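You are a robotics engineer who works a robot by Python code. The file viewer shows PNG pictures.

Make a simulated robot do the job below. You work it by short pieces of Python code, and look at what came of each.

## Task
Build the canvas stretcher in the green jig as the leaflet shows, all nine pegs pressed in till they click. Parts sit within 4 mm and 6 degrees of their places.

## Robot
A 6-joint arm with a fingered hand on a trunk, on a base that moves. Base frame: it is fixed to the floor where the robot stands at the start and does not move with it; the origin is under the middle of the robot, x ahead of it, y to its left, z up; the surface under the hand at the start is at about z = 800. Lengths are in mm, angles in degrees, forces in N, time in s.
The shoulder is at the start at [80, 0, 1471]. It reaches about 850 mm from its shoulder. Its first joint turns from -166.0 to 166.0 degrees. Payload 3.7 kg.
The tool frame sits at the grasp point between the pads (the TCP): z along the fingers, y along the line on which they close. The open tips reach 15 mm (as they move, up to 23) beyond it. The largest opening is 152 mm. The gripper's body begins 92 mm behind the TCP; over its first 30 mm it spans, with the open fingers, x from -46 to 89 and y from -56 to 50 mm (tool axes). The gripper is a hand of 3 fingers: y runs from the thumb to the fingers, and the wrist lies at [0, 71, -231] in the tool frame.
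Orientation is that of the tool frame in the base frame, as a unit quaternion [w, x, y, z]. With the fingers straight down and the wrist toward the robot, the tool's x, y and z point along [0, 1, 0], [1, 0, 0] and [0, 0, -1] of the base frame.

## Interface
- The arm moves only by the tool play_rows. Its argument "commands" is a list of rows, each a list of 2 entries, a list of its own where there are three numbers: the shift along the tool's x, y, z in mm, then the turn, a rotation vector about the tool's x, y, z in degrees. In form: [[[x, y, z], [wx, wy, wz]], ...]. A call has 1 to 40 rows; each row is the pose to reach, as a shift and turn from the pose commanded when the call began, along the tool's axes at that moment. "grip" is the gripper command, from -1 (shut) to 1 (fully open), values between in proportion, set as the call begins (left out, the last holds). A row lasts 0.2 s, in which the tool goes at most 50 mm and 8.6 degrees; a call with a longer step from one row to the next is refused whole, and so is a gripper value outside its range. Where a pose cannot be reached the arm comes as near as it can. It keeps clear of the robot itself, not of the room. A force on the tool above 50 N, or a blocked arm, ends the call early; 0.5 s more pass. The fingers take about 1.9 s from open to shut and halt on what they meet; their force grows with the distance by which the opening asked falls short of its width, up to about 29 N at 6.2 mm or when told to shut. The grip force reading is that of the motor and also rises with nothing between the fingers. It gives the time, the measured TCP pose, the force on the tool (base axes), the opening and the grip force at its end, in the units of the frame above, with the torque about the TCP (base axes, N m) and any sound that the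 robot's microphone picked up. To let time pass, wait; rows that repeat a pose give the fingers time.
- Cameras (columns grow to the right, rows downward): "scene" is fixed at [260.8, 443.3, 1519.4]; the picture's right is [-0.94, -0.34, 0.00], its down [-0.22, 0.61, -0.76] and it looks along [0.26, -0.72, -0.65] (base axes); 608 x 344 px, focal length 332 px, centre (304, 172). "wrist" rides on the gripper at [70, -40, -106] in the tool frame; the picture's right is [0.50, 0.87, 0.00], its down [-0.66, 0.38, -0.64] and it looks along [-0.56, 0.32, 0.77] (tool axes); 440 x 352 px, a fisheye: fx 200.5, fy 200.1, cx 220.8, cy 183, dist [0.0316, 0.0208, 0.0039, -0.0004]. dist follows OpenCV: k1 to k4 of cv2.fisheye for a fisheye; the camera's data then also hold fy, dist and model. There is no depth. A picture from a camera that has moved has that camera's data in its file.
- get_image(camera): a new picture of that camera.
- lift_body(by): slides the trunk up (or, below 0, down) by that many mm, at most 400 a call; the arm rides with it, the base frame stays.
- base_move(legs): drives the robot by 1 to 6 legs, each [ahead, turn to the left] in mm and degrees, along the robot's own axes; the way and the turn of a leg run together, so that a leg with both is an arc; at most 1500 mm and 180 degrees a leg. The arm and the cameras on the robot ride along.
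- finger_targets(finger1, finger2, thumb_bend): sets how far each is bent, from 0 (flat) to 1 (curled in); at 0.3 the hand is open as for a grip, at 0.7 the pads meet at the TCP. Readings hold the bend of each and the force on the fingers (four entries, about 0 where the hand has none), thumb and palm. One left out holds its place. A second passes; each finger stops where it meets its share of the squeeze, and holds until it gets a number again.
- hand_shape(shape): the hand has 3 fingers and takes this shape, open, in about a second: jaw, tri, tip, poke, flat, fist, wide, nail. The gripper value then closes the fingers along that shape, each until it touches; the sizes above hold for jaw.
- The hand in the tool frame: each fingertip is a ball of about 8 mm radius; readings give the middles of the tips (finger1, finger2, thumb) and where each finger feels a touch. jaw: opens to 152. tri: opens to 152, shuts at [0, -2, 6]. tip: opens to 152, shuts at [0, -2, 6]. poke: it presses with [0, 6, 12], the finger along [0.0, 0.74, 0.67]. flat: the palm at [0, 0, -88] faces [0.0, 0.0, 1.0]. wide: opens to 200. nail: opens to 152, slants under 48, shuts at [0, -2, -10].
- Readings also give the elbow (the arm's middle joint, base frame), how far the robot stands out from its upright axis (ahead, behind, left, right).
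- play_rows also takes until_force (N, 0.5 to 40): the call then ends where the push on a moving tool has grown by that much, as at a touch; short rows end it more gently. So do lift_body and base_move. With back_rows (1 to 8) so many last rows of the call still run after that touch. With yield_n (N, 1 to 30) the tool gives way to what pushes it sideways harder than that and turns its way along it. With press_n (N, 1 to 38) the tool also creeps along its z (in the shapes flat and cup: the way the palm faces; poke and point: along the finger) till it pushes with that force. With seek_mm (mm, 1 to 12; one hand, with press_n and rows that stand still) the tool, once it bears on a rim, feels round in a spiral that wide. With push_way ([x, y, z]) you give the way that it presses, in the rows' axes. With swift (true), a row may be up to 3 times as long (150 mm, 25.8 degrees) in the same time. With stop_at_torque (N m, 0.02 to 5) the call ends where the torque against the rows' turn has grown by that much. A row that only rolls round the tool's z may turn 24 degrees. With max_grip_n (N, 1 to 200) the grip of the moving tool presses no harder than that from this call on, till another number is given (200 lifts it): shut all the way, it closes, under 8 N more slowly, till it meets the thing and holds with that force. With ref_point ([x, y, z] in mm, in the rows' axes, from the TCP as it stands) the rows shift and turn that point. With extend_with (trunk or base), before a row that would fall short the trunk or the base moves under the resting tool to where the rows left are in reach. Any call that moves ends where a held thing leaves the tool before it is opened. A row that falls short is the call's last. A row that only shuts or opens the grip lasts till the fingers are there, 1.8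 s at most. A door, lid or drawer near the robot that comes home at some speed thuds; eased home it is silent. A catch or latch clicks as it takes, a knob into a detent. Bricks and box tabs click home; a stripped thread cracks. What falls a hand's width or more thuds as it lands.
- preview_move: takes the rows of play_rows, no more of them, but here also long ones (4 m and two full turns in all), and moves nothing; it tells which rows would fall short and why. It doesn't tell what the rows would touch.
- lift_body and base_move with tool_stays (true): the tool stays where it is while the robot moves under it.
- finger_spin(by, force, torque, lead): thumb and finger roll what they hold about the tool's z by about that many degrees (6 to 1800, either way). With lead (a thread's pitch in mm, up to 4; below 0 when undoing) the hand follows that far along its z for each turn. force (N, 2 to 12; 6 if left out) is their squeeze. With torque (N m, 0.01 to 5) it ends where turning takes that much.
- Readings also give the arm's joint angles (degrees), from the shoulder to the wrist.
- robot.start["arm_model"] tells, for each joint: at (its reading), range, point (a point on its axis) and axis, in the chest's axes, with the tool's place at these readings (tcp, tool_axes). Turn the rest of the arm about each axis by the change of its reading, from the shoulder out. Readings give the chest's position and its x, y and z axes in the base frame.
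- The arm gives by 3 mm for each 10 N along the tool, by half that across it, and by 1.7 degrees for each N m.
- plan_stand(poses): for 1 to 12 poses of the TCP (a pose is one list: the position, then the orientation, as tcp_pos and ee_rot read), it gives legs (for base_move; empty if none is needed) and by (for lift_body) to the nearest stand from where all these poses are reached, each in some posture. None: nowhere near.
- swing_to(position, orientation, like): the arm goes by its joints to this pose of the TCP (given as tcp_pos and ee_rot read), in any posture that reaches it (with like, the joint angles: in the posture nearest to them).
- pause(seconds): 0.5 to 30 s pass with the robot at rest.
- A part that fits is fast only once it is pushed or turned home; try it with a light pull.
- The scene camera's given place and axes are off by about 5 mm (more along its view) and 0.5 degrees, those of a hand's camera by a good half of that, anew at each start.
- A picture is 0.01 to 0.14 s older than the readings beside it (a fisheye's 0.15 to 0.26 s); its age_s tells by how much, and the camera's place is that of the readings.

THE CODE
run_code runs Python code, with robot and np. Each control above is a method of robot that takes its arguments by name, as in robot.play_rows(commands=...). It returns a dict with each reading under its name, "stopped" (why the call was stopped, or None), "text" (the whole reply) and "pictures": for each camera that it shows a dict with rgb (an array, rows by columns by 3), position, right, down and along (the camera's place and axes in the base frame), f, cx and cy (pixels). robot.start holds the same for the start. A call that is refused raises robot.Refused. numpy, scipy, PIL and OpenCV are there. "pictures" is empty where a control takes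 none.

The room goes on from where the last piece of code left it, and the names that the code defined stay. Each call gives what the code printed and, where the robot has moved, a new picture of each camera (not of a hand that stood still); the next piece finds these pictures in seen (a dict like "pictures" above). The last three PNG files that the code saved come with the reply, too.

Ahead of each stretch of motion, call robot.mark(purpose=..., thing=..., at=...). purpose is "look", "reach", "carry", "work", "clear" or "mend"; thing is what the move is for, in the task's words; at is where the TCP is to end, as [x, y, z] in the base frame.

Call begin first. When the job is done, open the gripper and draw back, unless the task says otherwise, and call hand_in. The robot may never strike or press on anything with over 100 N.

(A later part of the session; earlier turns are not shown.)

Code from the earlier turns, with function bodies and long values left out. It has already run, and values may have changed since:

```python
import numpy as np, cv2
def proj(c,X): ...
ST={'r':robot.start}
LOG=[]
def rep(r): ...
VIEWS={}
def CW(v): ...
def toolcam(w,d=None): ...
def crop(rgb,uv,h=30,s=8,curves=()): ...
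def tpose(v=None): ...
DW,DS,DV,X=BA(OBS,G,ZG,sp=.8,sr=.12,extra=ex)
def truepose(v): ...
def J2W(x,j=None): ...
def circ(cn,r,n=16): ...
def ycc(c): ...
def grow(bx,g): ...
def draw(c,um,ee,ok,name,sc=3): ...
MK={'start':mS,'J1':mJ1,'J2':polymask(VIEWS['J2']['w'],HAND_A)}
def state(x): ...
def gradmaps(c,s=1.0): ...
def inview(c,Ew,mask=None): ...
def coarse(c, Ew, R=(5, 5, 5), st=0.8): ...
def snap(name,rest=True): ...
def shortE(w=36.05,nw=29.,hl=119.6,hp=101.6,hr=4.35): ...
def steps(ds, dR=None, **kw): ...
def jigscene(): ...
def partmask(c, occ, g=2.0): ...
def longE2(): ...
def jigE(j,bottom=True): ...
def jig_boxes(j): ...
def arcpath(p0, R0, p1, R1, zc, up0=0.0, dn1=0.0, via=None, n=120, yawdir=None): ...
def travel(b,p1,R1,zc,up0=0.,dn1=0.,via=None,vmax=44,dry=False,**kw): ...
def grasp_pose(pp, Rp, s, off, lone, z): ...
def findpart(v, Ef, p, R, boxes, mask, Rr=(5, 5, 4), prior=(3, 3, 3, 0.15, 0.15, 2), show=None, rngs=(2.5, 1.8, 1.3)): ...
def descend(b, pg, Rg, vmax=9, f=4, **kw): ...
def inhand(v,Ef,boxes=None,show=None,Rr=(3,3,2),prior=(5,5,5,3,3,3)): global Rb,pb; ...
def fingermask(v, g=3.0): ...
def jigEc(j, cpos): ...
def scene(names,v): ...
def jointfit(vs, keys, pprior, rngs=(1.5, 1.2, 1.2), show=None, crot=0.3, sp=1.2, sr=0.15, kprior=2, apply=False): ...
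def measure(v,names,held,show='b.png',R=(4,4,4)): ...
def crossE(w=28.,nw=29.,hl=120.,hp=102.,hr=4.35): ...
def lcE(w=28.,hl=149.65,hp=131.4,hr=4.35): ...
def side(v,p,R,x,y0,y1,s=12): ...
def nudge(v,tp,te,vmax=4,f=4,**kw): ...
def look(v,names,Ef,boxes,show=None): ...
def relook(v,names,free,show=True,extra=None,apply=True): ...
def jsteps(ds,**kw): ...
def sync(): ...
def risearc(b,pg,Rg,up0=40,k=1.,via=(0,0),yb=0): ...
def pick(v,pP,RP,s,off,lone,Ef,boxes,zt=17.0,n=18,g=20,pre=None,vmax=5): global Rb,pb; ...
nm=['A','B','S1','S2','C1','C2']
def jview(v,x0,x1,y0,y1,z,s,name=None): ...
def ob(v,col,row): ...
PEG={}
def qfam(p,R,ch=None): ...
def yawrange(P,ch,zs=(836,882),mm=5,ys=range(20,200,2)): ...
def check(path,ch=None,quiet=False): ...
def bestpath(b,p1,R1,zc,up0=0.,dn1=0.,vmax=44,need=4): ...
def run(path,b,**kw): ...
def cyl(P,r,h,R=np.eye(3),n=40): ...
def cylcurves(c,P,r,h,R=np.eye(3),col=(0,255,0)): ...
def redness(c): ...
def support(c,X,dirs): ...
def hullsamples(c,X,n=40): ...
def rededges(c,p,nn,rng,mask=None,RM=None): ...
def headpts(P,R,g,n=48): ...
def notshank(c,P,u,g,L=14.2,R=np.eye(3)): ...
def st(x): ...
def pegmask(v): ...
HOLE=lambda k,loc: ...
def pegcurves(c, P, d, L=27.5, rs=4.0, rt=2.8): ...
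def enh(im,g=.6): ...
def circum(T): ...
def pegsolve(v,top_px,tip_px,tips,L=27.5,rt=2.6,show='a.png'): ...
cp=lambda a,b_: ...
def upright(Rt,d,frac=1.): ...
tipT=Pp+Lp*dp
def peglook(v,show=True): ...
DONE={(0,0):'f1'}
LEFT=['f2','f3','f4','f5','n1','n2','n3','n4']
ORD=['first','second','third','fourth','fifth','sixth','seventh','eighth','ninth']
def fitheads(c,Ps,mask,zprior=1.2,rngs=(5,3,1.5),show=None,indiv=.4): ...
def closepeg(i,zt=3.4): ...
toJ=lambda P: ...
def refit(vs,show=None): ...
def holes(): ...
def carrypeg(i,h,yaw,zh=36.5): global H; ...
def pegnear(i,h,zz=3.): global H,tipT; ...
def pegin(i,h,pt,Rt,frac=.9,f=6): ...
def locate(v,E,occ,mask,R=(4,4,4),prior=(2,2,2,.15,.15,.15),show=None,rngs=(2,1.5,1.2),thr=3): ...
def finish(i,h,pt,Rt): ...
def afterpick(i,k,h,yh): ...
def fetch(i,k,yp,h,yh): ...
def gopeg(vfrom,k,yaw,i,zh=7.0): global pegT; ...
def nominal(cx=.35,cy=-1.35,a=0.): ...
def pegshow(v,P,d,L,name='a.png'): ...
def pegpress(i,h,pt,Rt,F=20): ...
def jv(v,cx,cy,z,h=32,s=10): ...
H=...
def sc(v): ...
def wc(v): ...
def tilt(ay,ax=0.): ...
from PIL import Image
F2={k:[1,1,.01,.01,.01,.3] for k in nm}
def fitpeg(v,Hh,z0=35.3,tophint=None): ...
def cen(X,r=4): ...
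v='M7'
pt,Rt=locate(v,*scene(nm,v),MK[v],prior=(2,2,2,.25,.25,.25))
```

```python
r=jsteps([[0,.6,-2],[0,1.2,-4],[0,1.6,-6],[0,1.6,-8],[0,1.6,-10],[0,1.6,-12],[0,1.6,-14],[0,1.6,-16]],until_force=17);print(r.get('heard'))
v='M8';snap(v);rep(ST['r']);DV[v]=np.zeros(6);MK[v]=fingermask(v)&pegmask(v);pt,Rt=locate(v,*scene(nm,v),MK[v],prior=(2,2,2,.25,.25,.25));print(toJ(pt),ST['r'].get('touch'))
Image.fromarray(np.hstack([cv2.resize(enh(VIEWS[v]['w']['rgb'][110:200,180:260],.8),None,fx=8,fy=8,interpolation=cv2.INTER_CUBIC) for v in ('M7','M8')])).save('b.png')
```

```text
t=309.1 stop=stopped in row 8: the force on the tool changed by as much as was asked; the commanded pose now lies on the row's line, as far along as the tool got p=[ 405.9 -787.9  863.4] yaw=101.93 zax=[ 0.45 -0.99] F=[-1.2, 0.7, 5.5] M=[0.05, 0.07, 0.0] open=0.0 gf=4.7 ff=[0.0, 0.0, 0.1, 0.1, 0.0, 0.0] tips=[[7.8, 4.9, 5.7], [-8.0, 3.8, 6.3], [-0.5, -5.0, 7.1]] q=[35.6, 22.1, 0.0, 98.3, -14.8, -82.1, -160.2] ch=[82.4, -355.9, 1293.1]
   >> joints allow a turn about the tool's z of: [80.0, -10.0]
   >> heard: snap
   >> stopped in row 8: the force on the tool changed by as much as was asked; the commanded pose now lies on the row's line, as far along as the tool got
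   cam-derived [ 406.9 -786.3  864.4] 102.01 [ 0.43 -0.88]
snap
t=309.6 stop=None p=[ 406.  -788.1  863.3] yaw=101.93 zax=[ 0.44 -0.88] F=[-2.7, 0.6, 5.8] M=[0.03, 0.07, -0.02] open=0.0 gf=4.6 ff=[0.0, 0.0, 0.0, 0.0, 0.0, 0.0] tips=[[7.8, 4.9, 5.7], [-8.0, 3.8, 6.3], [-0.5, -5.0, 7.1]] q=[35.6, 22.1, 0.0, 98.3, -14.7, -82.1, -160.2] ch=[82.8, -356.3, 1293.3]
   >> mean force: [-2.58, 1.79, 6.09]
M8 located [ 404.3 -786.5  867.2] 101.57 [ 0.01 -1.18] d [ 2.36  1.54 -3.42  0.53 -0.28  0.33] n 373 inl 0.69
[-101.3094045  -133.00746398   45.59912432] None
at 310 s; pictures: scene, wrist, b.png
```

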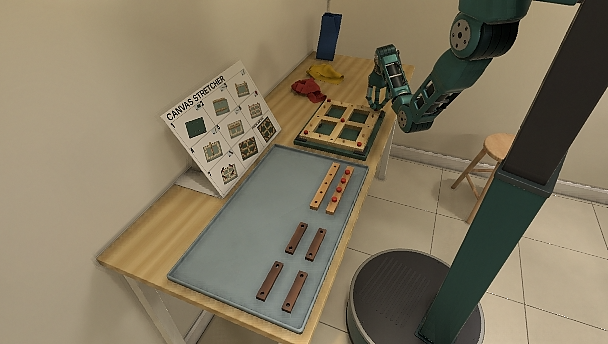

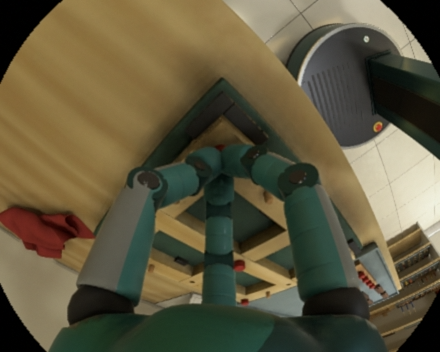

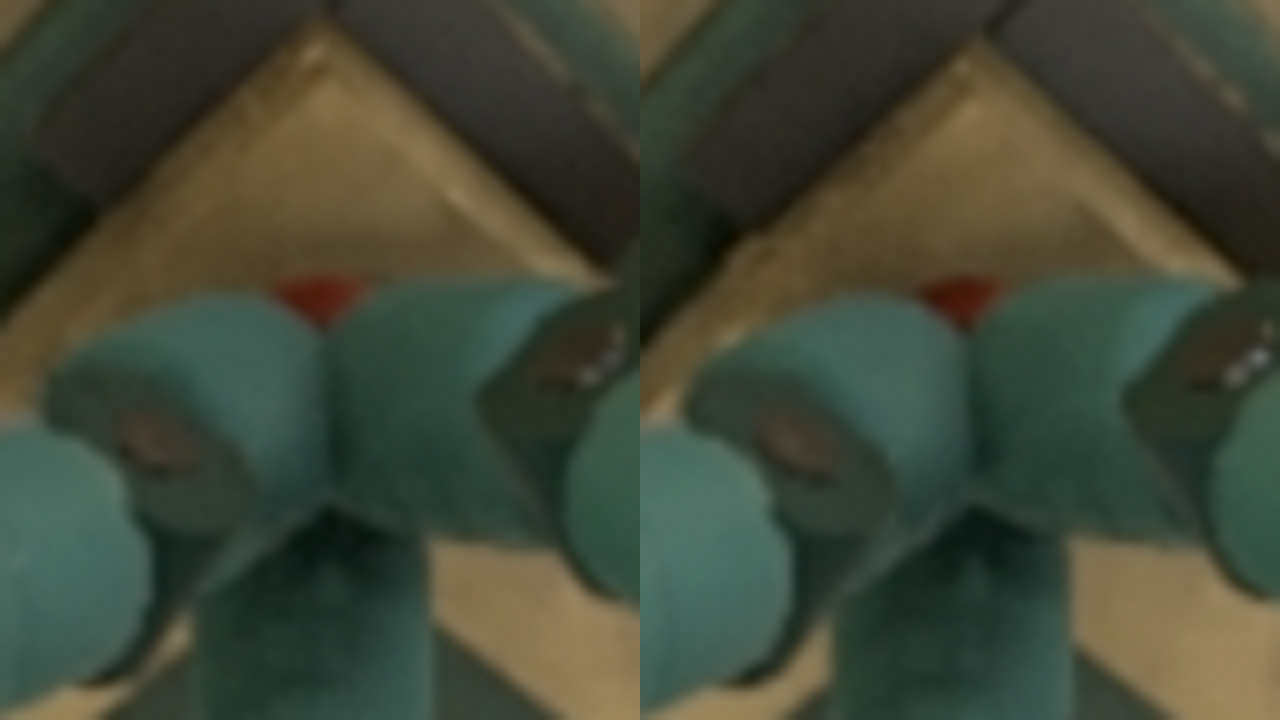

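```python
DONE[(-1,-1)]=4
for vv in ['P1f','P2f','P3f','P4f','P5f','M6','M7','M8']:
    if vv in VIEWS:
        r_=VIEWS[vv]['r'];print(vv,r_['tcp_pos'],np.round(toJ(tpose(vv)[0]),1),np.round(toJ(truepose(vv)[0]),1) if vv in DV else None,r_.get('mean force'),r_['fingertips'])
nominal(.5,.3)
for vv in ['M6','M7','M8']:
    jointfit({vv:nm},[],F2,rngs=(2,1.5,1.2),sp=2.5,sr=.25,apply=False)
```

```text
P1f [513.1, -660.5, 868.5] [ 1.5 -1.8 47.6] [ 1.6 -1.8 48.6] [-0.05, 0.19, -0.05] [[13.4, 7.5, 6.1], [-11.1, 6.4, 3.8], [-0.5, -12.9, 4.7]]
P2f [414.4, -523.1, 864.3] [-101.8  131.    42.8] [-101.5  131.3   42.8] [0.67, -0.58, 3.38] [[4.5, 3.0, 6.2], [-5.3, 3.1, 5.7], [1.3, -6.5, 5.8]]
P3f [617.8, -531.6, 862.9] [102.6 130.7  43.6] [102.  129.7  43.5] [-1.17, -1.04, 4.03] [[7.3, 4.2, 6.6], [-5.9, 1.9, 4.7], [-0.1, -7.2, 7.2]]
P4f [607.6, -795.1, 863.0] [ 104.4 -132.2   41.1] [ 102.4 -133.    41.8] [-1.87, 1.7, 5.95] [[8.1, 4.0, 6.7], [-8.3, 4.9, 5.5], [0.2, -4.7, 5.2]]
P5f [407.3, -791.3, 870.6] [ -96.9 -137.2   50.9] [ -99.2 -136.    50.9] [-0.47, 0.21, 3.66] [[4.5, 2.9, 5.7], [-4.3, 3.2, 5.8], [-0.1, -5.6, 4.9]]
M6 [405.3, -783.6, 870.9] [ -98.9 -128.7   49.7] [-101.7 -128.4   52.1] [-0.01, -1.91, 1.63] [[8.0, 3.4, 6.2], [-6.8, 4.1, 6.8], [-0.8, -6.8, 6.6]]
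M7 [404.8, -788.3, 866.5] [-100.  -131.5   46.5] [-101.9 -132.2   49.6] [-1.24, -0.71, 10.3] [[8.0, 3.4, 6.2], [-6.8, 4.1, 6.8], [-0.5, -5.0, 7.1]]
M8 [406.0, -788.1, 863.3] [ -98.6 -132.9   42.8] [-101.3 -133.    45.6] [-2.58, 1.79, 6.09] [[7.8, 4.9, 5.7], [-8.0, 3.8, 6.3], [-0.5, -5.0, 7.1]]
cost 145.6 {} common rot [-0.08 -0.17  0.03]
  M6 [ 2.8  -1.18 -1.54 -0.14 -0.28  0.05]
  A [-102.11    0.38   -0.  ] [ 0.02  0.   -0.  ]
  B [102.56  -1.61  -0.  ] [-0.15  0.   -0.  ]
  S1 [  -0.37 -131.74    0.  ] [-90.57   0.     0.  ]
  S2 [  2.73 131.67   0.  ] [-89.94   0.     0.  ]
  C1 [ 0.75  0.04 -0.  ] [-90.16  -0.     0.  ]
  C2 [0.18 0.72 0.  ] [-0.26  0.   -0.  ]
cost 121.0 {} common rot [ 0.12 -0.07  0.08]
  M7 [ 1.03  0.71 -2.46  0.21 -0.12  0.13]
  A [-101.41    0.49    0.  ] [-0.39 -0.   -0.  ]
  B [101.77  -2.82  -0.  ] [-0.05  0.   -0.  ]
  S1 [   0.13 -131.44   -0.  ] [-90.46   0.    -0.  ]
  S2 [  0.97 132.1    0.  ] [-89.98  -0.    -0.  ]
  C1 [-1.28  0.11 -0.  ] [-90.53  -0.     0.  ]
  C2 [0.31 0.77 0.  ] [-0.16  0.   -0.  ]
cost 126.6 {} common rot [ 0.12 -0.18  0.13]
  M8 [ 2.2   0.12 -2.34  0.2  -0.29  0.22]
  A [-101.27   -1.3    -0.  ] [-0.25 -0.    0.  ]
  B [102.18   2.56   0.  ] [-0.01 -0.   -0.  ]
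  S1 [   0.12 -131.4     0.  ] [-89.96   0.     0.  ]
  S2 [  2.66 130.87  -0.  ] [-90.06   0.     0.  ]
  C1 [ 0.94  0.37 -0.  ] [-89.86  -0.     0.  ]
  C2 [ 0.45 -0.17  0.  ] [-0.17  0.   -0.  ]
at 310 s; pictures: none, as the robot has not moved
```

```python
nominal(.4,0.)
VIEWS['P5f']=VIEWS['M8'];DV['P5f']=DV['M8'];print(LEFT,{k:np.round(PEG[k],1) for k in LEFT},ORD)
FX=F2
fetch(5,'n1',160,(0,1),135)
```

```text
['n1', 'n2', 'n3', 'n4'] {'n1': array([ 423.6, -241. ,  834.3]), 'n2': array([ 421.8, -286. ,  834.3]), 'n3': array([ 419.5, -330.9,  834.3]), 'n4': array([ 418. , -376. ,  834.3])} ['first', 'second', 'third', 'fourth', 'fifth', 'sixth', 'seventh', 'eighth', 'ninth']
rows 16 margin 4.7 reach 443.0 bulge 0
t=313.7 stop=None p=[ 421.4 -243.9  841.5] yaw=160.21 zax=[-0.25 -0.04] F=[-0.1, -0.2, 1.0] M=[0.0, -0.02, 0.03] open=31.7 gf=0.1 ff=[0.1, 0.0, 0.1, 0.0, 0.1, 0.0] tips=[[20.8, 12.3, 6.1], [-21.3, 11.3, 5.6], [-0.1, -24.0, 5.8]] q=[-59.6, -2.1, 0.0, 126.9, -34.2, -100.1, -133.9] ch=[83.9, -357.9, 1293.0]
   >> mean force: [-0.15, 0.37, -0.12]
shift [ 1.15 -0.19 -0.23] each [-0.1  0.1 -0.  -0.3  0.4  0.1] n [40, 40, 40] rms 0.40
['n1', 'n2', 'n3'] peg top in tool [-0.62 -1.09  6.96]
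t=315.4 stop=None p=[ 424.6 -242.6  836.7] yaw=160.21 zax=[-0.25 -0.04] F=[0.1, -0.7, 0.0] M=[-0.03, 0.02, -0.01] open=12.5 gf=12.0 ff=[10.3, 9.8, 0.0, 0.0, 10.0, 0.0] tips=[[11.1, 5.6, 5.8], [-13.1, 6.9, 5.1], [0.2, -13.1, 7.0]] q=[-59.5, -2.1, 0.0, 126.2, -34.1, -99.5, -133.6] ch=[83.9, -358.0, 1293.0]
   >> mean force: [-0.31, -0.54, 0.05]
   >> touch: [[5.3, 4.3, 5.8], [-8.4, 4.2, 5.1], [0.3, -6.2, 5.7]]
rows 10 margin 5.7 reach 371.7 bulge 0
t=317.7 stop=None p=[ 516.4 -528.9  877.2] yaw=134.67 zax=[-0.09  0.21] F=[0.6, 1.1, 0.2] M=[0.02, 0.01, 0.02] open=12.5 gf=12.2 ff=[9.9, 10.2, 0.0, 0.0, 9.9, 0.0] tips=[[11.1, 5.6, 5.8], [-13.1, 6.9, 5.1], [0.2, -13.1, 7.0]] q=[-2.3, 11.2, 0.0, 119.3, -17.6, -94.0, -158.9] ch=[83.8, -357.7, 1293.0]
   >> touch: [[5.4, 2.7, 6.3], [-7.8, 3.4, 4.8], [0.8, -7.4, 6.7]]
   >> joints allow a turn about the tool's z of: [50.0, -10.0]
t=318.2 stop=None p=[ 516.5 -528.7  877.4] yaw=134.67 zax=[ 0.15 -0.06] F=[-0.1, 0.0, 0.4] M=[0.01, -0.01, 0.01] open=12.5 gf=11.9 ff=[10.0, 10.2, 0.1, 0.1, 9.8, 0.0] tips=[[11.1, 5.6, 5.8], [-13.1, 6.9, 5.1], [0.2, -13.1, 7.0]] q=[-2.5, 11.1, 0.0, 119.5, -17.7, -93.9, -158.9] ch=[83.9, -357.9, 1293.0]
   >> mean force: [-0.41, -0.52, -0.02]
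   >> touch: [[5.9, 2.8, 6.3], [-8.1, 3.9, 4.5], [0.2, -7.0, 5.5]]
P6c located [ 517.1 -529.5  879.5] 134.36 [0.27 0.2 ] d [ 0.47 -0.28 -2.21 -0.16 -0.36  0.06] n 354 inl 0.63
cost 54.8 {} common rot [-0.2   0.    0.08]
  P6c [-0.5  -0.92 -2.28 -0.33  0.    0.14]
  A [-101.2    -0.89    0.  ] [0.53 0.   0.  ]
  B [101.39   0.82  -0.  ] [-0.17  0.    0.  ]
  S1 [   0.4  -131.55    0.  ] [-90.   0.   0.]
  S2 [ -0.11 131.4   -0.  ] [-90.03   0.     0.  ]
  C1 [-0.85  0.21 -0.  ] [-89.73  -0.    -0.  ]
  C2 [ 0.41 -0.26  0.  ] [-0.14  0.   -0.  ]
(0, 0) [ 0.4 -0.3] lower-upper [-1.3  0.5] done
(0, 1) [  0.7 131.1] lower-upper [-0.8  0.3] 
(0, -1) [   0.1 -131.7] lower-upper [0.3 0.1] 
(1, 0) [101.1   0.7] lower-upper [0.2 0.1] 
(-1, 0) [-102.8   -0.3] lower-upper [ 1.7 -0.6] 
(1, 1) [101.7 131.3] lower-upper [0.1 0.9] done
(-1, 1) [-101.9  131.5] lower-upper [-0.5 -1. ] done
(1, -1) [ 102.2 -131.6] lower-upper [-1.2  1. ] done
(-1, -1) [-101.4 -131.6] lower-upper [ 1.4 -0.7] done
at 318 s; pictures: scene, wrist, b.png, a.png
```

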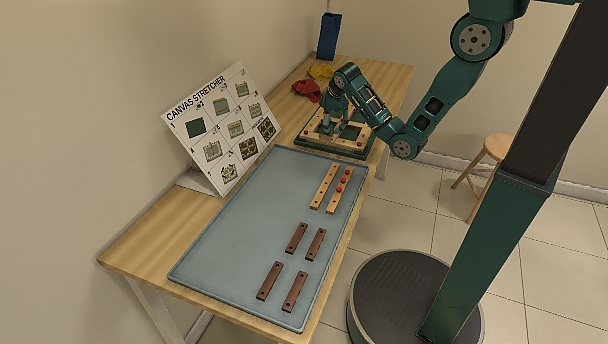

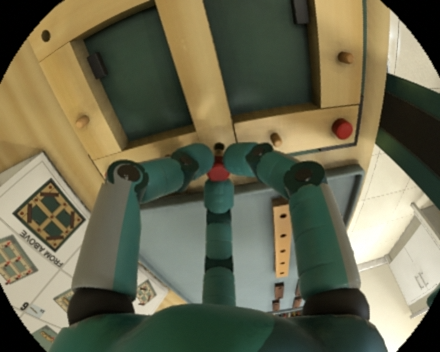

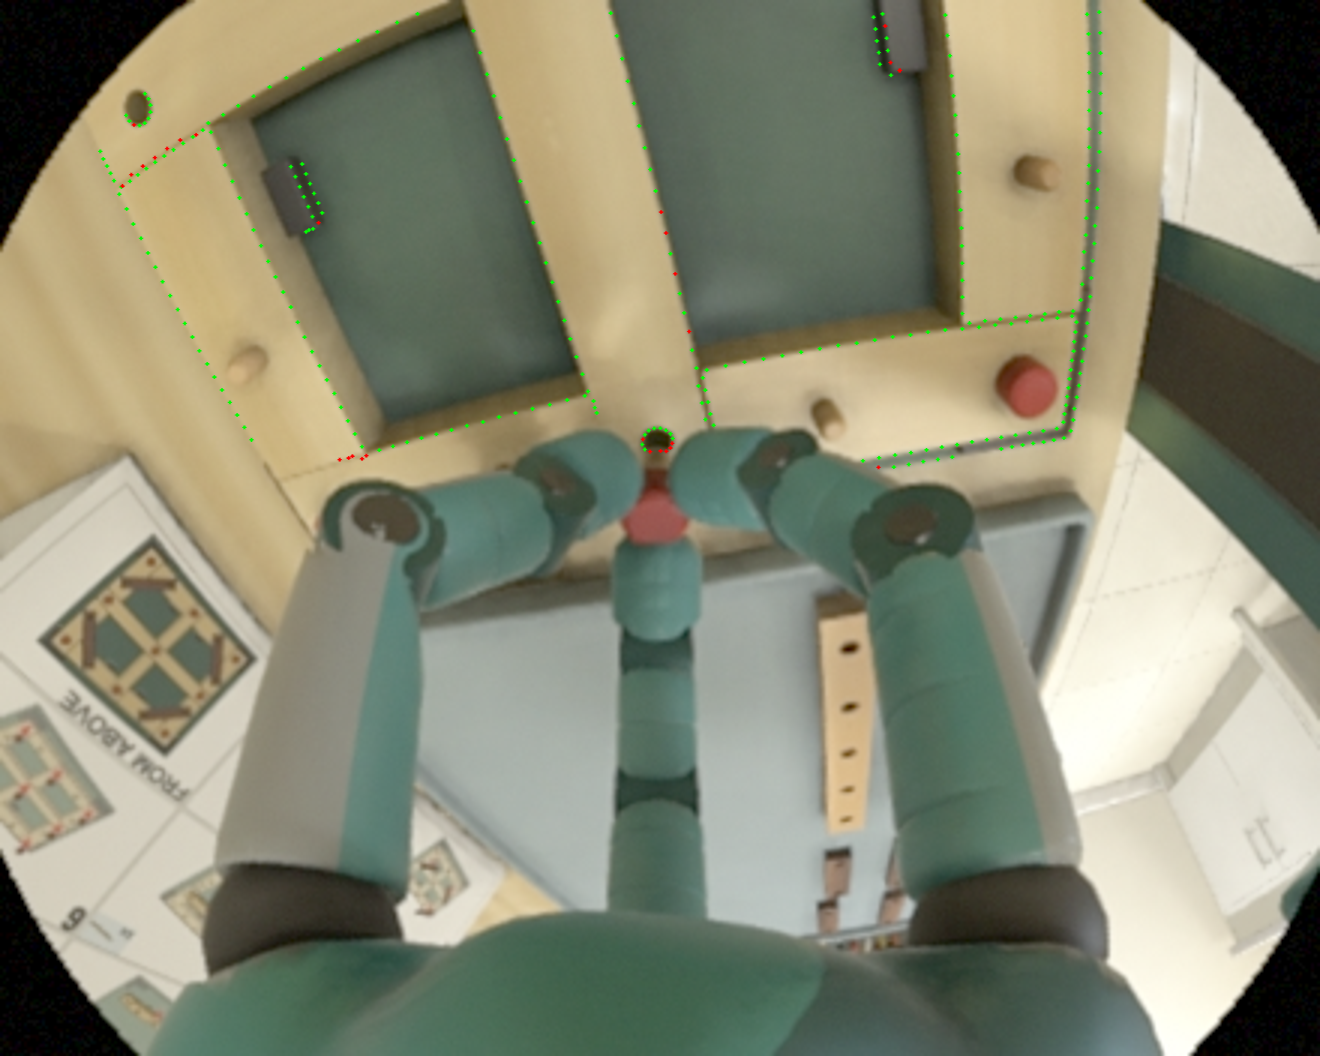

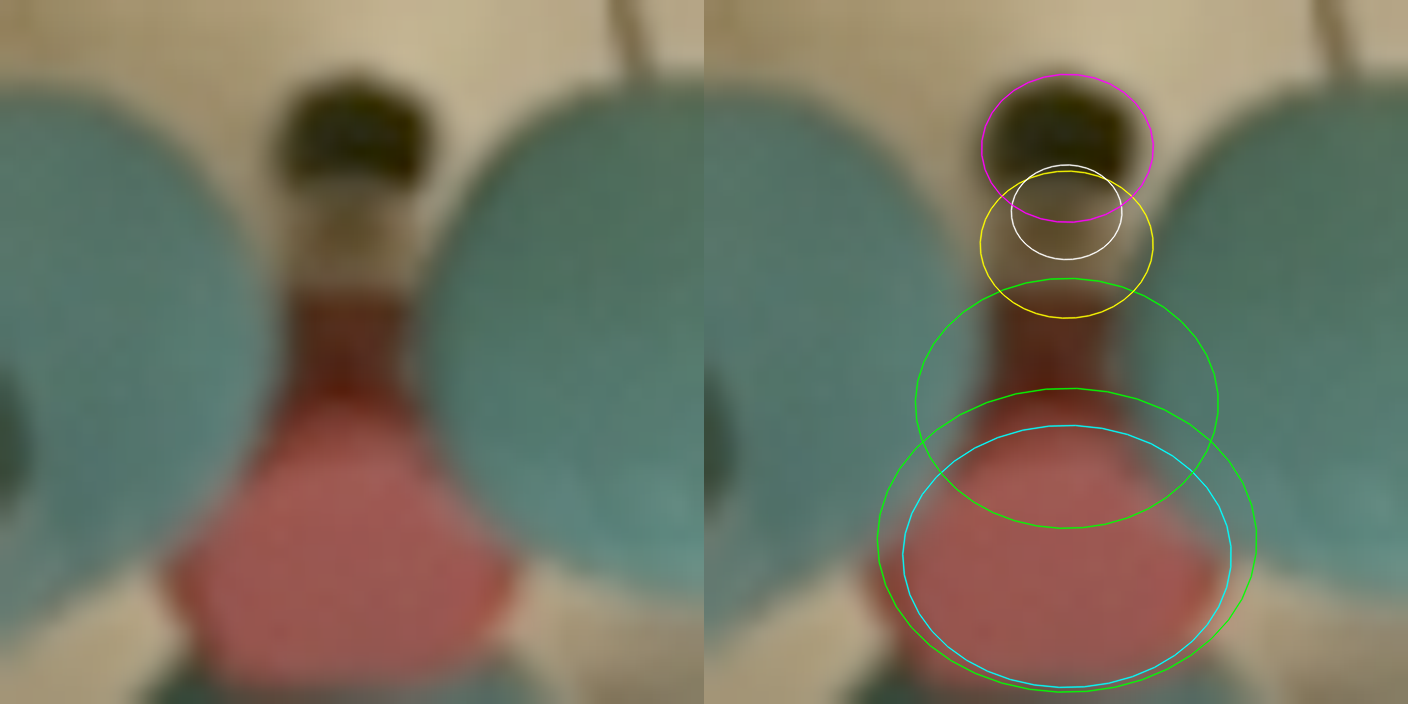

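```python
Pp,dp=pegsolve('P6c',cp(342,560),cp(348,178),ST['r']['fingertips'],27.3,show=None)
pt,Rt=pegnear(5,(0,1))
```

```text
L 27.3 top [-1.25  0.37  3.21] tilt [-0.4  0.6] tip [-1.44  0.67 30.51] res [-0.   0.  -0.  -0.   0.1  0.1 -0.   0. ]
move [-0.1  1.  -6.3]
t=319.2 stop=None p=[ 515.3 -526.6  869.8] yaw=134.67 zax=[0. 0.] F=[0.5, -1.0, 1.2] M=[0.04, -0.04, 0.03] open=12.5 gf=11.8 ff=[10.0, 10.0, 0.1, 0.0, 9.9, 0.1] tips=[[11.1, 5.6, 5.8], [-13.1, 6.9, 5.1], [0.2, -13.1, 7.0]] q=[-2.8, 10.2, 0.0, 118.7, -17.9, -92.5, -158.1] ch=[83.9, -357.9, 1293.0]
   >> touch: [[6.7, 3.5, 5.5], [-8.5, 3.9, 4.9], [-0.2, -7.4, 6.3]]
   >> joints allow a turn about the tool's z of: [50.0, -10.0]
   cam-derived [ 516.3 -525.4  871.6] 134.6 [0.01 0.25]
t=319.7 stop=None p=[ 515.4 -526.6  870. ] yaw=134.67 zax=[ 0.15 -0.06] F=[-0.3, 0.0, 0.7] M=[0.02, -0.03, 0.0] open=12.5 gf=12.0 ff=[10.1, 10.1, 0.0, 0.1, 9.9, 0.0] tips=[[11.1, 5.6, 5.8], [-13.1, 6.9, 5.1], [0.2, -13.1, 7.0]] q=[-2.8, 10.2, 0.0, 118.8, -17.9, -92.5, -158.2] ch=[83.9, -357.9, 1293.0]
   >> mean force: [-0.22, -0.24, -0.08]
   >> touch: [[6.4, 3.2, 5.9], [-8.4, 3.7, 5.1], [-0.1, -7.0, 5.8]]
P6d located [ 516.8 -527.4  871.9] 134.52 [-0.04  0.34] d [-0.88 -1.54 -1.23 -0.08  0.    0.13] n 315 inl 0.85
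tip in jig [  0.35 132.44  19.79] hole [  0.73 131.13  18.  ]
fingertips z [44.5, 45.3, 43.2]
at 320 s; pictures: scene, wrist, a.png
```

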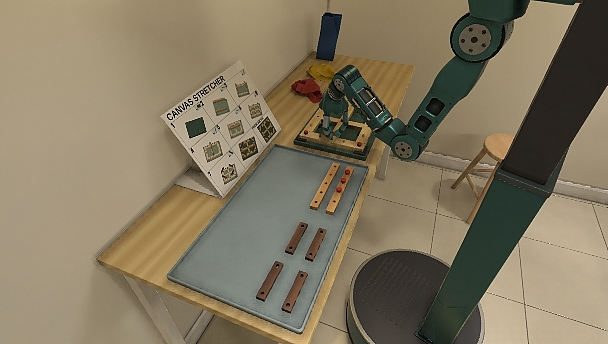

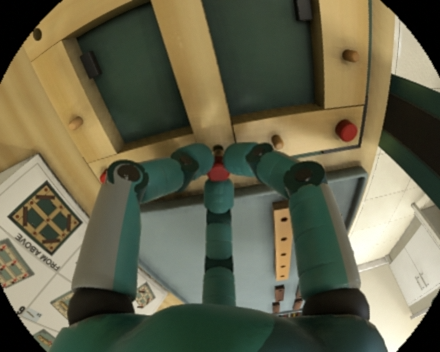

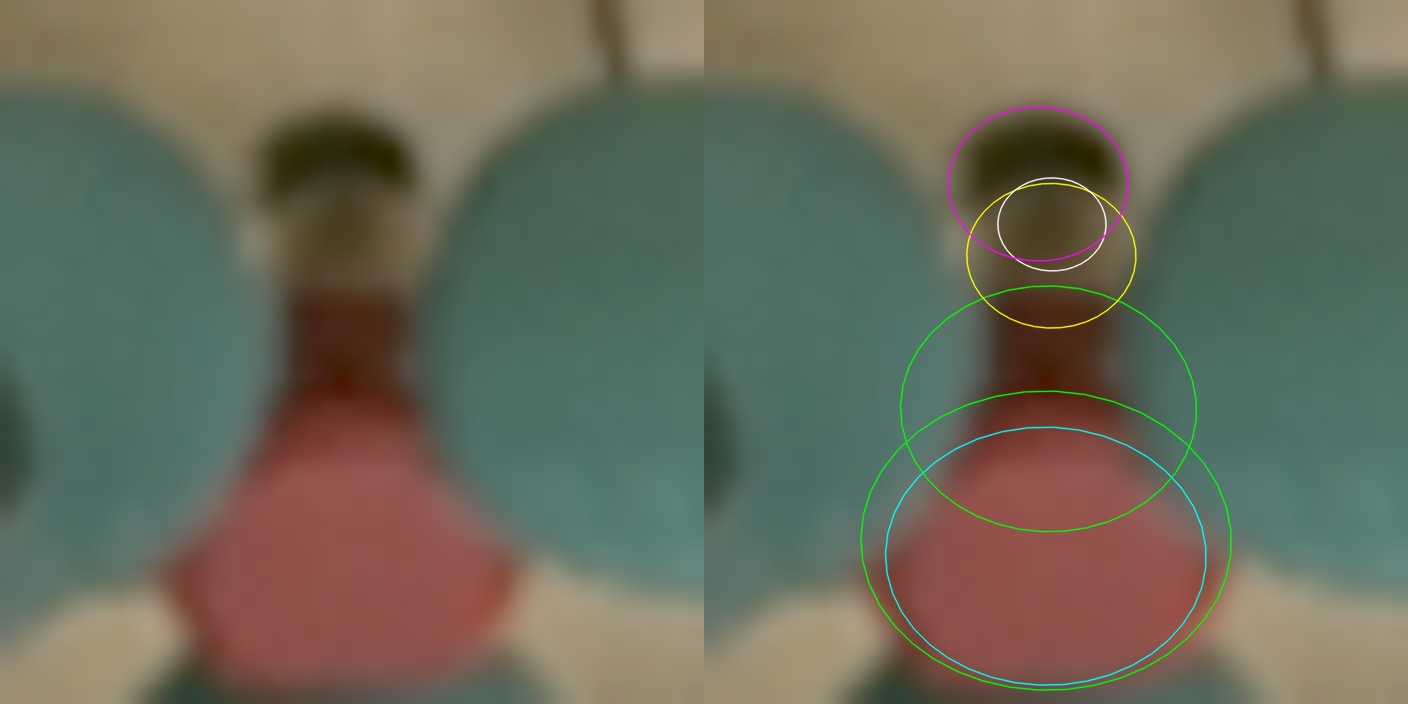

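```python
def finish(i,h,pt,Rt,F=22):
    pt,Rt=pegin(i,h,pt,Rt,frac=.7);z=toJ(pt+Rt@tipT)[2]
    if z<7.6: return pegpress(i,h,pt,Rt,F)
    print('not in the lower hole yet',z)
finish(5,(0,1),pt,Rt)
```

```text
t=321.4 stop=stopped in row 6: the force on the tool changed by as much as was asked; the commanded pose now lies on the row's line, as far along as the tool got p=[ 515.9 -527.5  865.7] yaw=134.67 zax=[0. 0.] F=[1.0, -0.1, -0.3] M=[0.02, -0.03, 0.0] open=13.1 gf=12.6 ff=[11.1, 10.7, 0.1, 0.0, 11.0, 0.1] tips=[[10.7, 6.2, 5.0], [-13.1, 6.9, 5.1], [0.1, -13.2, 4.9]] q=[-2.5, 10.0, 0.0, 118.0, -17.7, -91.4, -158.0] ch=[84.3, -358.0, 1292.9]
   >> touch: [[6.4, 3.2, 5.9], [-7.7, 4.7, 5.4], [-0.1, -7.3, 5.7]]
   >> joints allow a turn about the tool's z of: [50.0, -10.0]
   >> stopped in row 6: the force on the tool changed by as much as was asked; the commanded pose now lies on the row's line, as far along as the tool got
   cam-derived [ 516.5 -527.4  866.2] 134.64 [0.02 0.08]
t=321.9 stop=None p=[ 516.5 -527.7  865.6] yaw=134.67 zax=[0.21 0.09] F=[-0.2, 1.2, 0.2] M=[-0.01, -0.02, 0.0] open=12.6 gf=12.1 ff=[10.4, 9.7, 0.0, 0.0, 10.5, 0.0] tips=[[11.1, 5.1, 5.8], [-13.1, 6.9, 5.1], [0.1, -13.2, 4.9]] q=[-2.4, 9.8, 0.0, 118.2, -17.6, -91.4, -158.1] ch=[84.0, -357.8, 1293.0]
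   >> mean force: [-0.26, 0.09, 0.31]
   >> touch: [[5.6, 2.4, 5.9], [-7.6, 5.0, 5.2], [-0.2, -7.4, 5.7]]
P6e located [ 517.2 -529.1  867.4] 134.51 [-0.08  0.34] d [-0.42 -0.56 -1.76 -0.19  0.07  0.26] n 290 inl 0.84
tip in jig [  0.8  130.76  15.3 ] hole [  0.73 131.13  18.  ]
fingertips z [40.0, 40.8, 40.8]
not in the lower hole yet 15.30277067419513
at 322 s; pictures: scene, wrist, a.png
```

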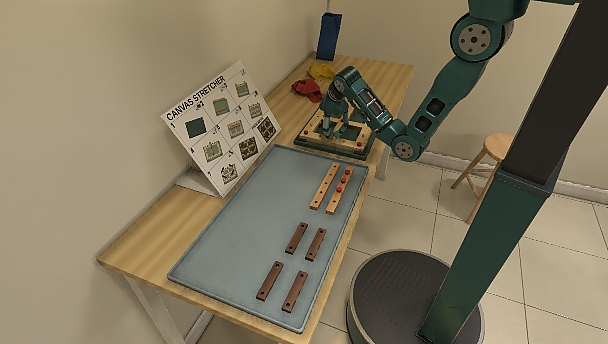

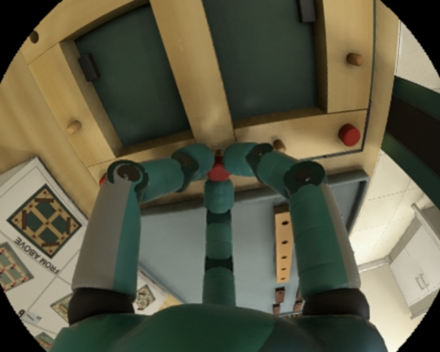

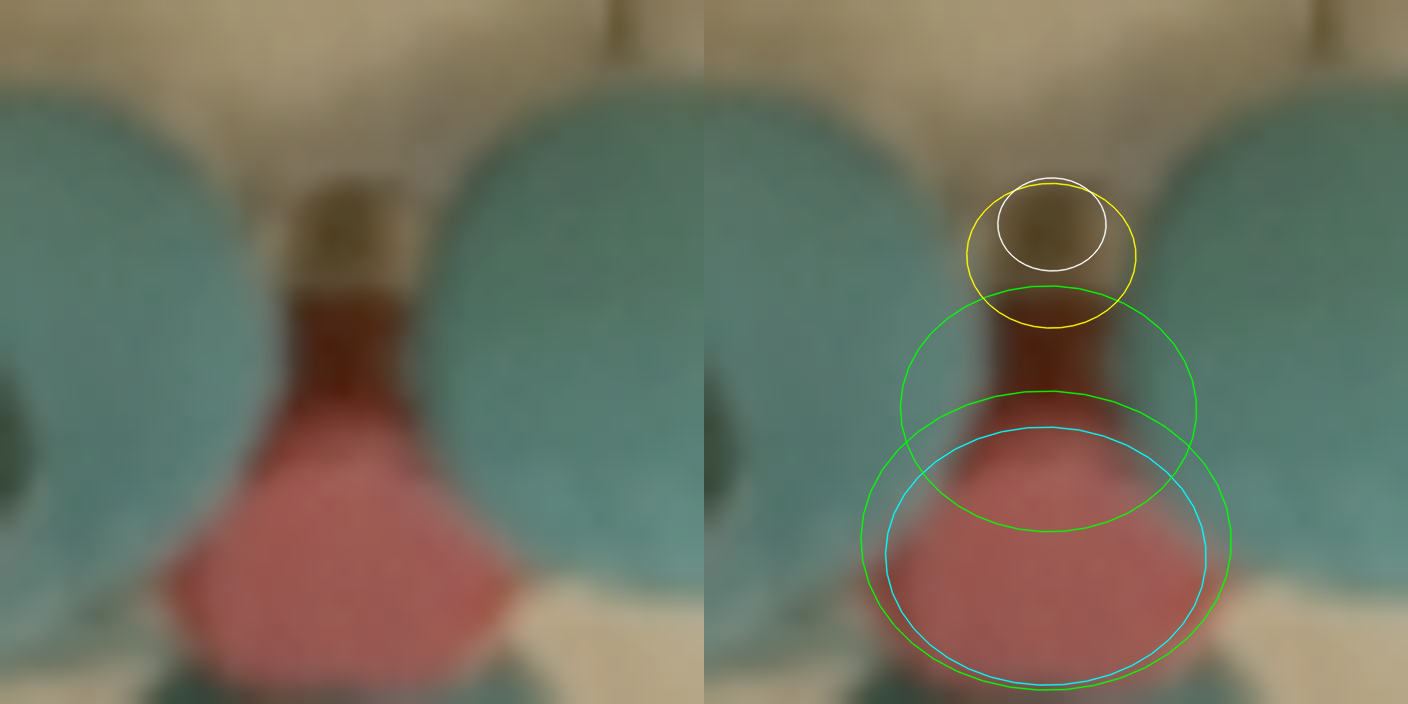

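```python
v='P6e';c=CW(v);ct=toolcam(VIEWS[v]['w']);pt,Rt=truepose(v)
u=proj(c,circ(H,4.35,32)[:,:3]);cur=[(np.vstack([u,u[:1]]),(255,0,255))]
a=np.linspace(0,2*np.pi,41);ring=np.c_[np.cos(a),np.sin(a),0*a]
cur.append((proj(ct,Pp+dp*24.3+ring*4),(255,255,0)))
rgb=ct['rgb'].astype(float);sub=rgb[140:165,205:233];lo,hi=np.percentile(sub,1),np.percentile(sub,99);im=np.uint8(np.clip((rgb-lo)/(hi-lo),0,1)*255)
Image.fromarray(np.hstack([crop(im,[219,153],12,28),crop(im,[219,153],12,28,cur)])).save('a.png')
print([ (l['time'],l['contact_force'],l.get('mean force')) for l in LOG[-4:]])
for vv in ['P1e','P2e','P3e','P4e','P5e']:
    if vv in DV: print(vv,np.round(toJ(truepose(vv)[0]),1))
```

```text
[(319.2, [0.5, -1.0, 1.2], None), (319.7, [-0.3, 0.0, 0.7], [-0.22, -0.24, -0.08]), (321.4, [1.0, -0.1, -0.3], None), (321.9, [-0.2, 1.2, 0.2], [-0.26, 0.09, 0.31])]
P1e [-2.  -0.4 57.7]
P2e [-101.3  130.5   35.2]
P3e [103.3 132.5  34.8]
P4e [ 104.  -132.5   35.1]
P5e [-102.9 -134.3   37.9]
at 322 s; pictures: a.png
```

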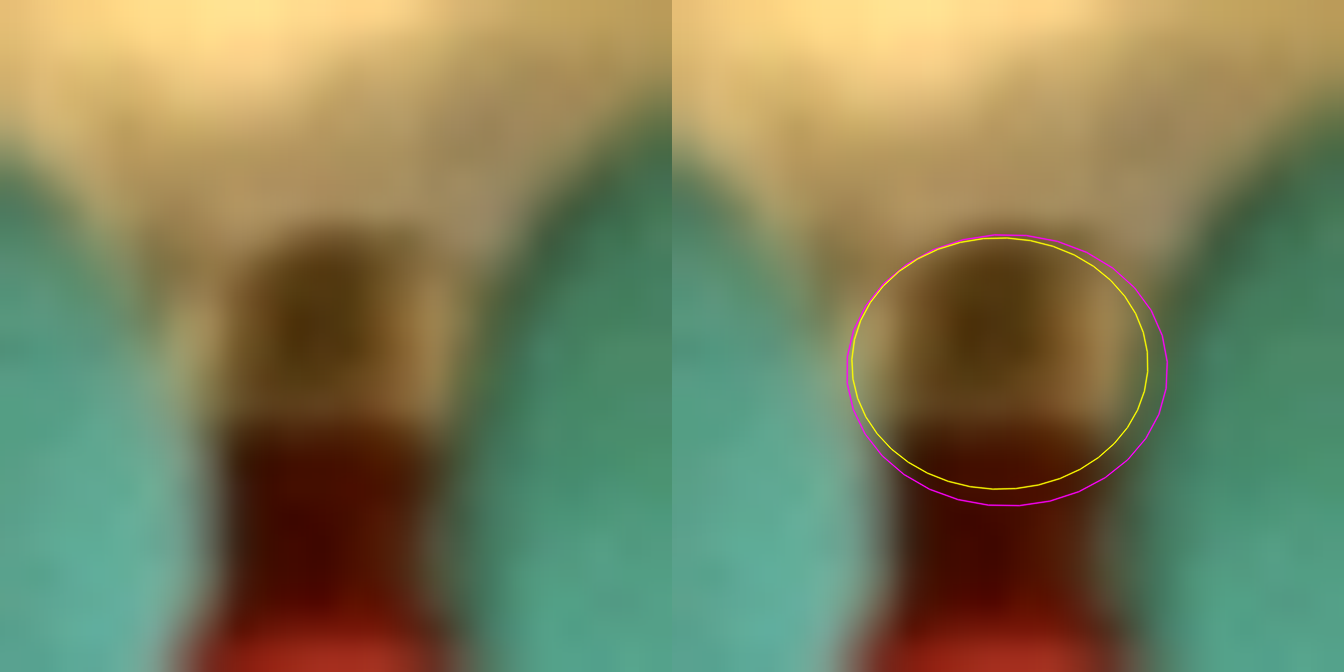

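```python
r=jsteps([[-.2,.7,-.5],[-.3,.8,-2],[-.5,.8,-3.8],[-.6,.8,-5.8],[-.6,.8,-7.8],[-.6,.8,-9.8],[-.6,.8,-11.8]],until_force=8)
pt,Rt=peglook('P6e');z=toJ(pt+Rt@tipT)[2]
if z<7.6: pegpress(5,(0,1),pt,Rt,22)
```

```text
t=323.8 stop=None p=[ 515.3 -528.7  855.8] yaw=134.67 zax=[0.21 0.09] F=[1.0, 0.2, 4.8] M=[0.01, -0.01, 0.01] open=12.5 gf=11.5 ff=[10.6, 10.3, 0.0, 0.0, 11.3, 0.1] tips=[[11.1, 5.1, 5.8], [-13.1, 6.9, 5.1], [0.1, -13.2, 4.9]] q=[-2.5, 8.8, 0.0, 117.1, -17.6, -89.3, -157.4] ch=[83.5, -357.5, 1293.1]
   >> touch: [[6.4, 3.5, 6.0], [-7.8, 4.4, 5.1], [-0.1, -7.1, 5.9]]
   >> joints allow a turn about the tool's z of: [60.0, -10.0]
   cam-derived [ 515.9 -526.9  856.8] 134.64 [0.23 0.  ]
t=324.3 stop=None p=[ 515.2 -528.7  855.7] yaw=134.67 zax=[0.17 0.19] F=[-0.5, 1.2, 5.4] M=[0.06, -0.04, -0.02] open=12.5 gf=12.2 ff=[10.5, 10.4, 0.0, 0.0, 11.2, 0.0] tips=[[11.1, 5.1, 5.8], [-13.1, 6.9, 5.1], [0.1, -13.2, 4.9]] q=[-2.5, 8.8, 0.0, 117.1, -17.6, -89.3, -157.4] ch=[83.5, -357.5, 1293.0]
   >> mean force: [0.46, 1.13, 5.25]
   >> touch: [[6.4, 3.1, 6.1], [-8.4, 5.4, 5.4], [0.4, -7.1, 6.7]]
P6e located [ 516.1 -528.2  857.9] 134.55 [0.16 0.3 ] d [-0.69 -0.69 -1.68 -0.25  0.06  0.16] n 249 inl 0.78
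tip in jig [ -0.16 131.53   5.81] hole [  0.73 131.13  18.  ]
fingertips z [30.5, 31.3, 31.4]
t=329.4 stop=stopped in row 8: the force on the tool changed by as much as was asked; the commanded pose now lies on the row's line, as far along as the tool got p=[ 516.1 -528.   863.4] yaw=134.67 zax=[ 0.24 -0.27] F=[0.5, -0.1, 2.8] M=[0.01, 0.05, -0.01] open=0.0 gf=28.8 ff=[30.0, 27.9, 0.1, 0.1, 29.5, 0.0] tips=[[7.2, 3.6, 7.5], [-7.5, 4.5, 7.6], [0.5, -6.7, 7.2]] q=[-2.9, 9.5, 0.0, 117.7, -18.2, -90.7, -157.6] ch=[82.7, -357.1, 1292.9]
   >> touch: [[5.8, 3.0, 15.2], [-7.3, 3.4, 15.2], [-0.4, -7.4, 14.4]]
   >> joints allow a turn about the tool's z of: [50.0, -10.0]
   >> heard: snap
   >> stopped in row 8: the force on the tool changed by as much as was asked; the commanded pose now lies on the row's line, as far along as the tool got
P6f located [ 516.8 -527.1  864.6] 134.63 [0.08 0.04] d [ 0.05 -0.41 -2.82 -0.27  0.04  0.1 ] n 279 inl 0.57
heard snap tcp in jig [ -0.1  131.05  42.98] force [-0.34, -0.4, 3.08]
at 330 s; pictures: scene, wrist, a.png
```

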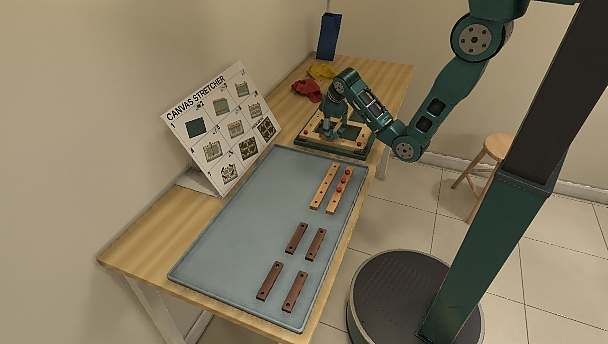

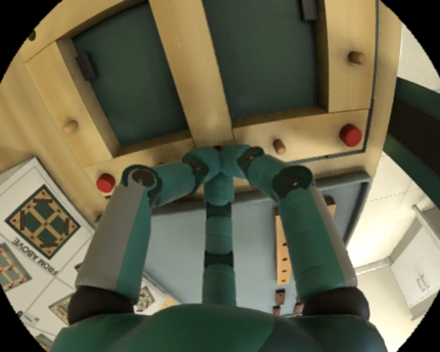

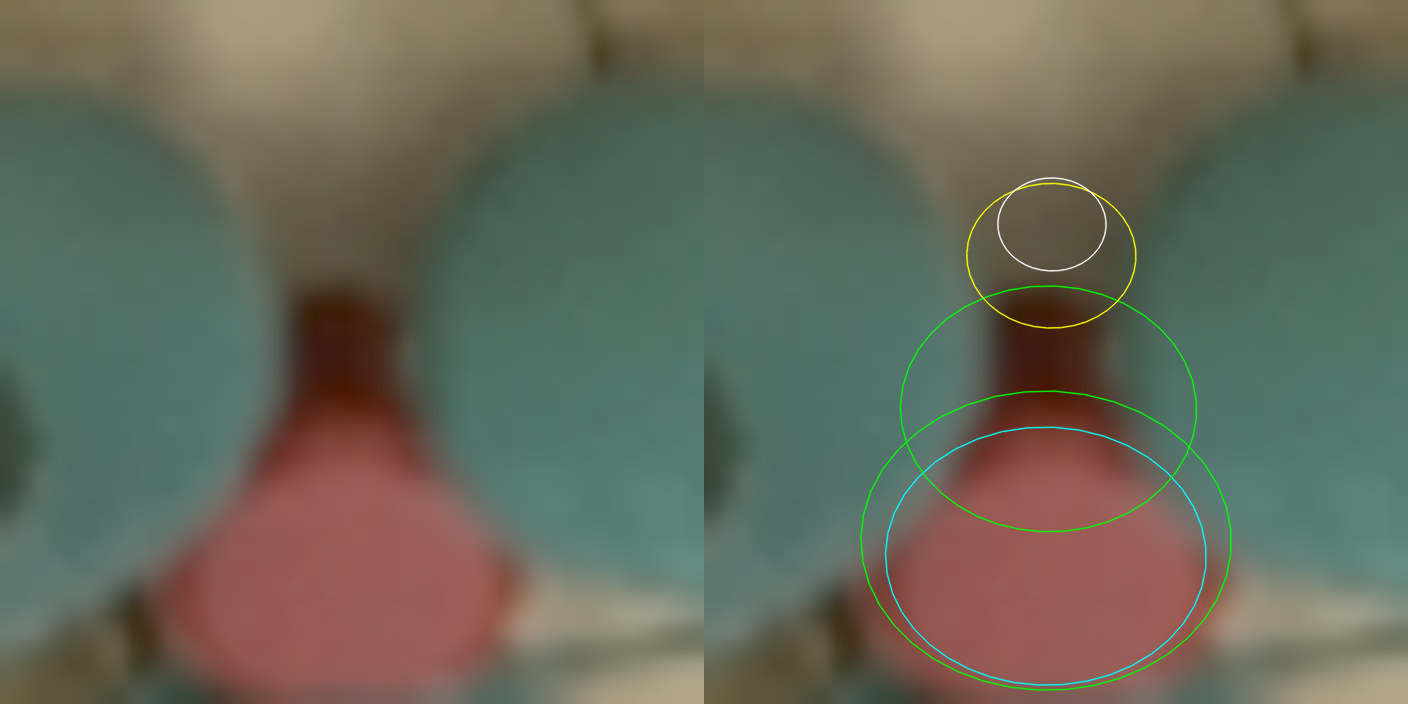

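```python
nominal(.2,0.)
fetch(6,'n2',156,(1,0),128)
```

```text
rows 9 margin 9.7 reach 369.2 bulge 0
t=333.6 stop=None p=[ 420.6 -286.3  842.6] yaw=155.92 zax=[-0.06  0.1 ] F=[-0.2, 0.2, 0.5] M=[-0.02, 0.02, 0.04] open=32.3 gf=0.1 ff=[0.1, 0.0, 0.1, 0.1, 0.1, 0.0] tips=[[21.3, 12.0, 6.0], [-20.8, 12.4, 6.0], [-0.1, -23.8, 6.0]] q=[-52.1, -5.9, 0.0, 131.3, -32.8, -98.9, -136.3] ch=[84.7, -357.0, 1292.6]
   >> mean force: [-0.29, 0.02, -0.18]
shift [ 1.52 -0.08 -0.56] each [-0.3 -0.   0.4 -0.2  0.   0.5] n [40, 40, 40] rms 0.38
['n2', 'n3', 'n4'] peg top in tool [ 0.07 -1.05  8.57]
t=335.3 stop=None p=[ 422.1 -286.6  838.1] yaw=155.92 zax=[-0.06  0.1 ] F=[0.2, 0.3, -0.2] M=[0.01, 0.0, -0.02] open=13.1 gf=11.7 ff=[11.0, 10.6, 0.0, 0.0, 10.2, 0.1] tips=[[12.2, 6.9, 5.6], [-10.1, 5.6, 5.7], [0.7, -15.5, 5.3]] q=[-52.1, -6.2, 0.0, 130.6, -32.7, -98.1, -135.8] ch=[84.7, -357.0, 1292.6]
   >> mean force: [0.0, 0.09, -0.24]
   >> touch: [[6.3, 3.9, 5.4], [-5.2, 2.8, 6.3], [0.3, -8.4, 5.0]]
rows 13 margin 7.2 reach 502.3 bulge 0
t=338.3 stop=None p=[ 614.7 -666.6  873.8] yaw=128.17 zax=[-0.36 -0.  ] F=[0.0, -0.6, -0.1] M=[0.01, 0.02, 0.0] open=13.1 gf=12.2 ff=[9.9, 10.1, 0.0, 0.0, 9.8, 0.0] tips=[[12.2, 6.9, 5.6], [-10.1, 5.6, 5.7], [-0.2, -13.8, 4.6]] q=[9.2, 33.7, 0.0, 80.9, -15.3, -77.8, -158.7] ch=[84.9, -356.9, 1292.6]
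   >> touch: [[6.8, 4.2, 5.2], [-6.4, 2.7, 6.5], [0.4, -9.6, 4.4]]
   >> joints allow a turn about the tool's z of: [100.0, -10.0]
t=338.8 stop=None p=[ 614.1 -666.   873.9] yaw=128.07 zax=[-0.29 -0.22] F=[0.8, 0.0, -0.7] M=[-0.02, -0.01, 0.05] open=13.1 gf=12.4 ff=[9.9, 10.1, 0.1, 0.0, 9.8, 0.0] tips=[[12.2, 6.9, 5.6], [-10.1, 5.6, 5.7], [-0.2, -13.8, 4.6]] q=[9.1, 33.5, 0.0, 81.2, -15.4, -77.7, -158.6] ch=[84.8, -357.0, 1292.6]
   >> mean force: [0.09, -0.1, 0.3]
   >> touch: [[6.9, 4.2, 5.2], [-5.7, 3.5, 5.5], [0.3, -9.1, 4.9]]
P7c located [ 613.6 -666.3  876.8] 127.9 [-0.21 -0.32] d [ 0.58  0.91 -1.17  0.1  -0.32  0.01] n 474 inl 0.61
cost 126.8 {} common rot [ 0.07 -0.02  0.09]
  P7c [-0.79  0.45 -0.03  0.11 -0.03  0.14]
  A [-101.13   -0.39    0.  ] [0.04 0.   0.  ]
  B [102.01  -0.37   0.  ] [ 0.19 -0.   -0.  ]
  S1 [   0.13 -130.53   -0.  ] [-89.86  -0.    -0.  ]
  S2 [  0.86 130.48  -0.  ] [-90.12   0.     0.  ]
  C1 [ 1.48 -0.28 -0.  ] [-89.89  -0.     0.  ]
  C2 [ 1.55 -0.    0.  ] [-0.06 -0.    0.  ]
(0, 0) [ 1.6 -0. ] lower-upper [-0.1 -0.3] done
(0, 1) [  1.7 131.4] lower-upper [-0.8 -0.9] done
(0, -1) [   1.4 -131.4] lower-upper [-1.3  0.9] 
(1, 0) [103.5  -0.1] lower-upper [-1.5 -0.3] 
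(-1, 0) [-100.5   -0.5] lower-upper [-0.6  0.1] 
(1, 1) [102.7 130.3] lower-upper [-1.1  0.8] done
(-1, 1) [-100.9  130.7] lower-upper [-0.3  0.3] done
(1, -1) [ 101.9 -130.3] lower-upper [ 0.5 -1.5] done
(-1, -1) [-101.7 -130.8] lower-upper [ 0.6 -1. ] done
at 339 s; pictures: scene, wrist, b.png, a.png
```

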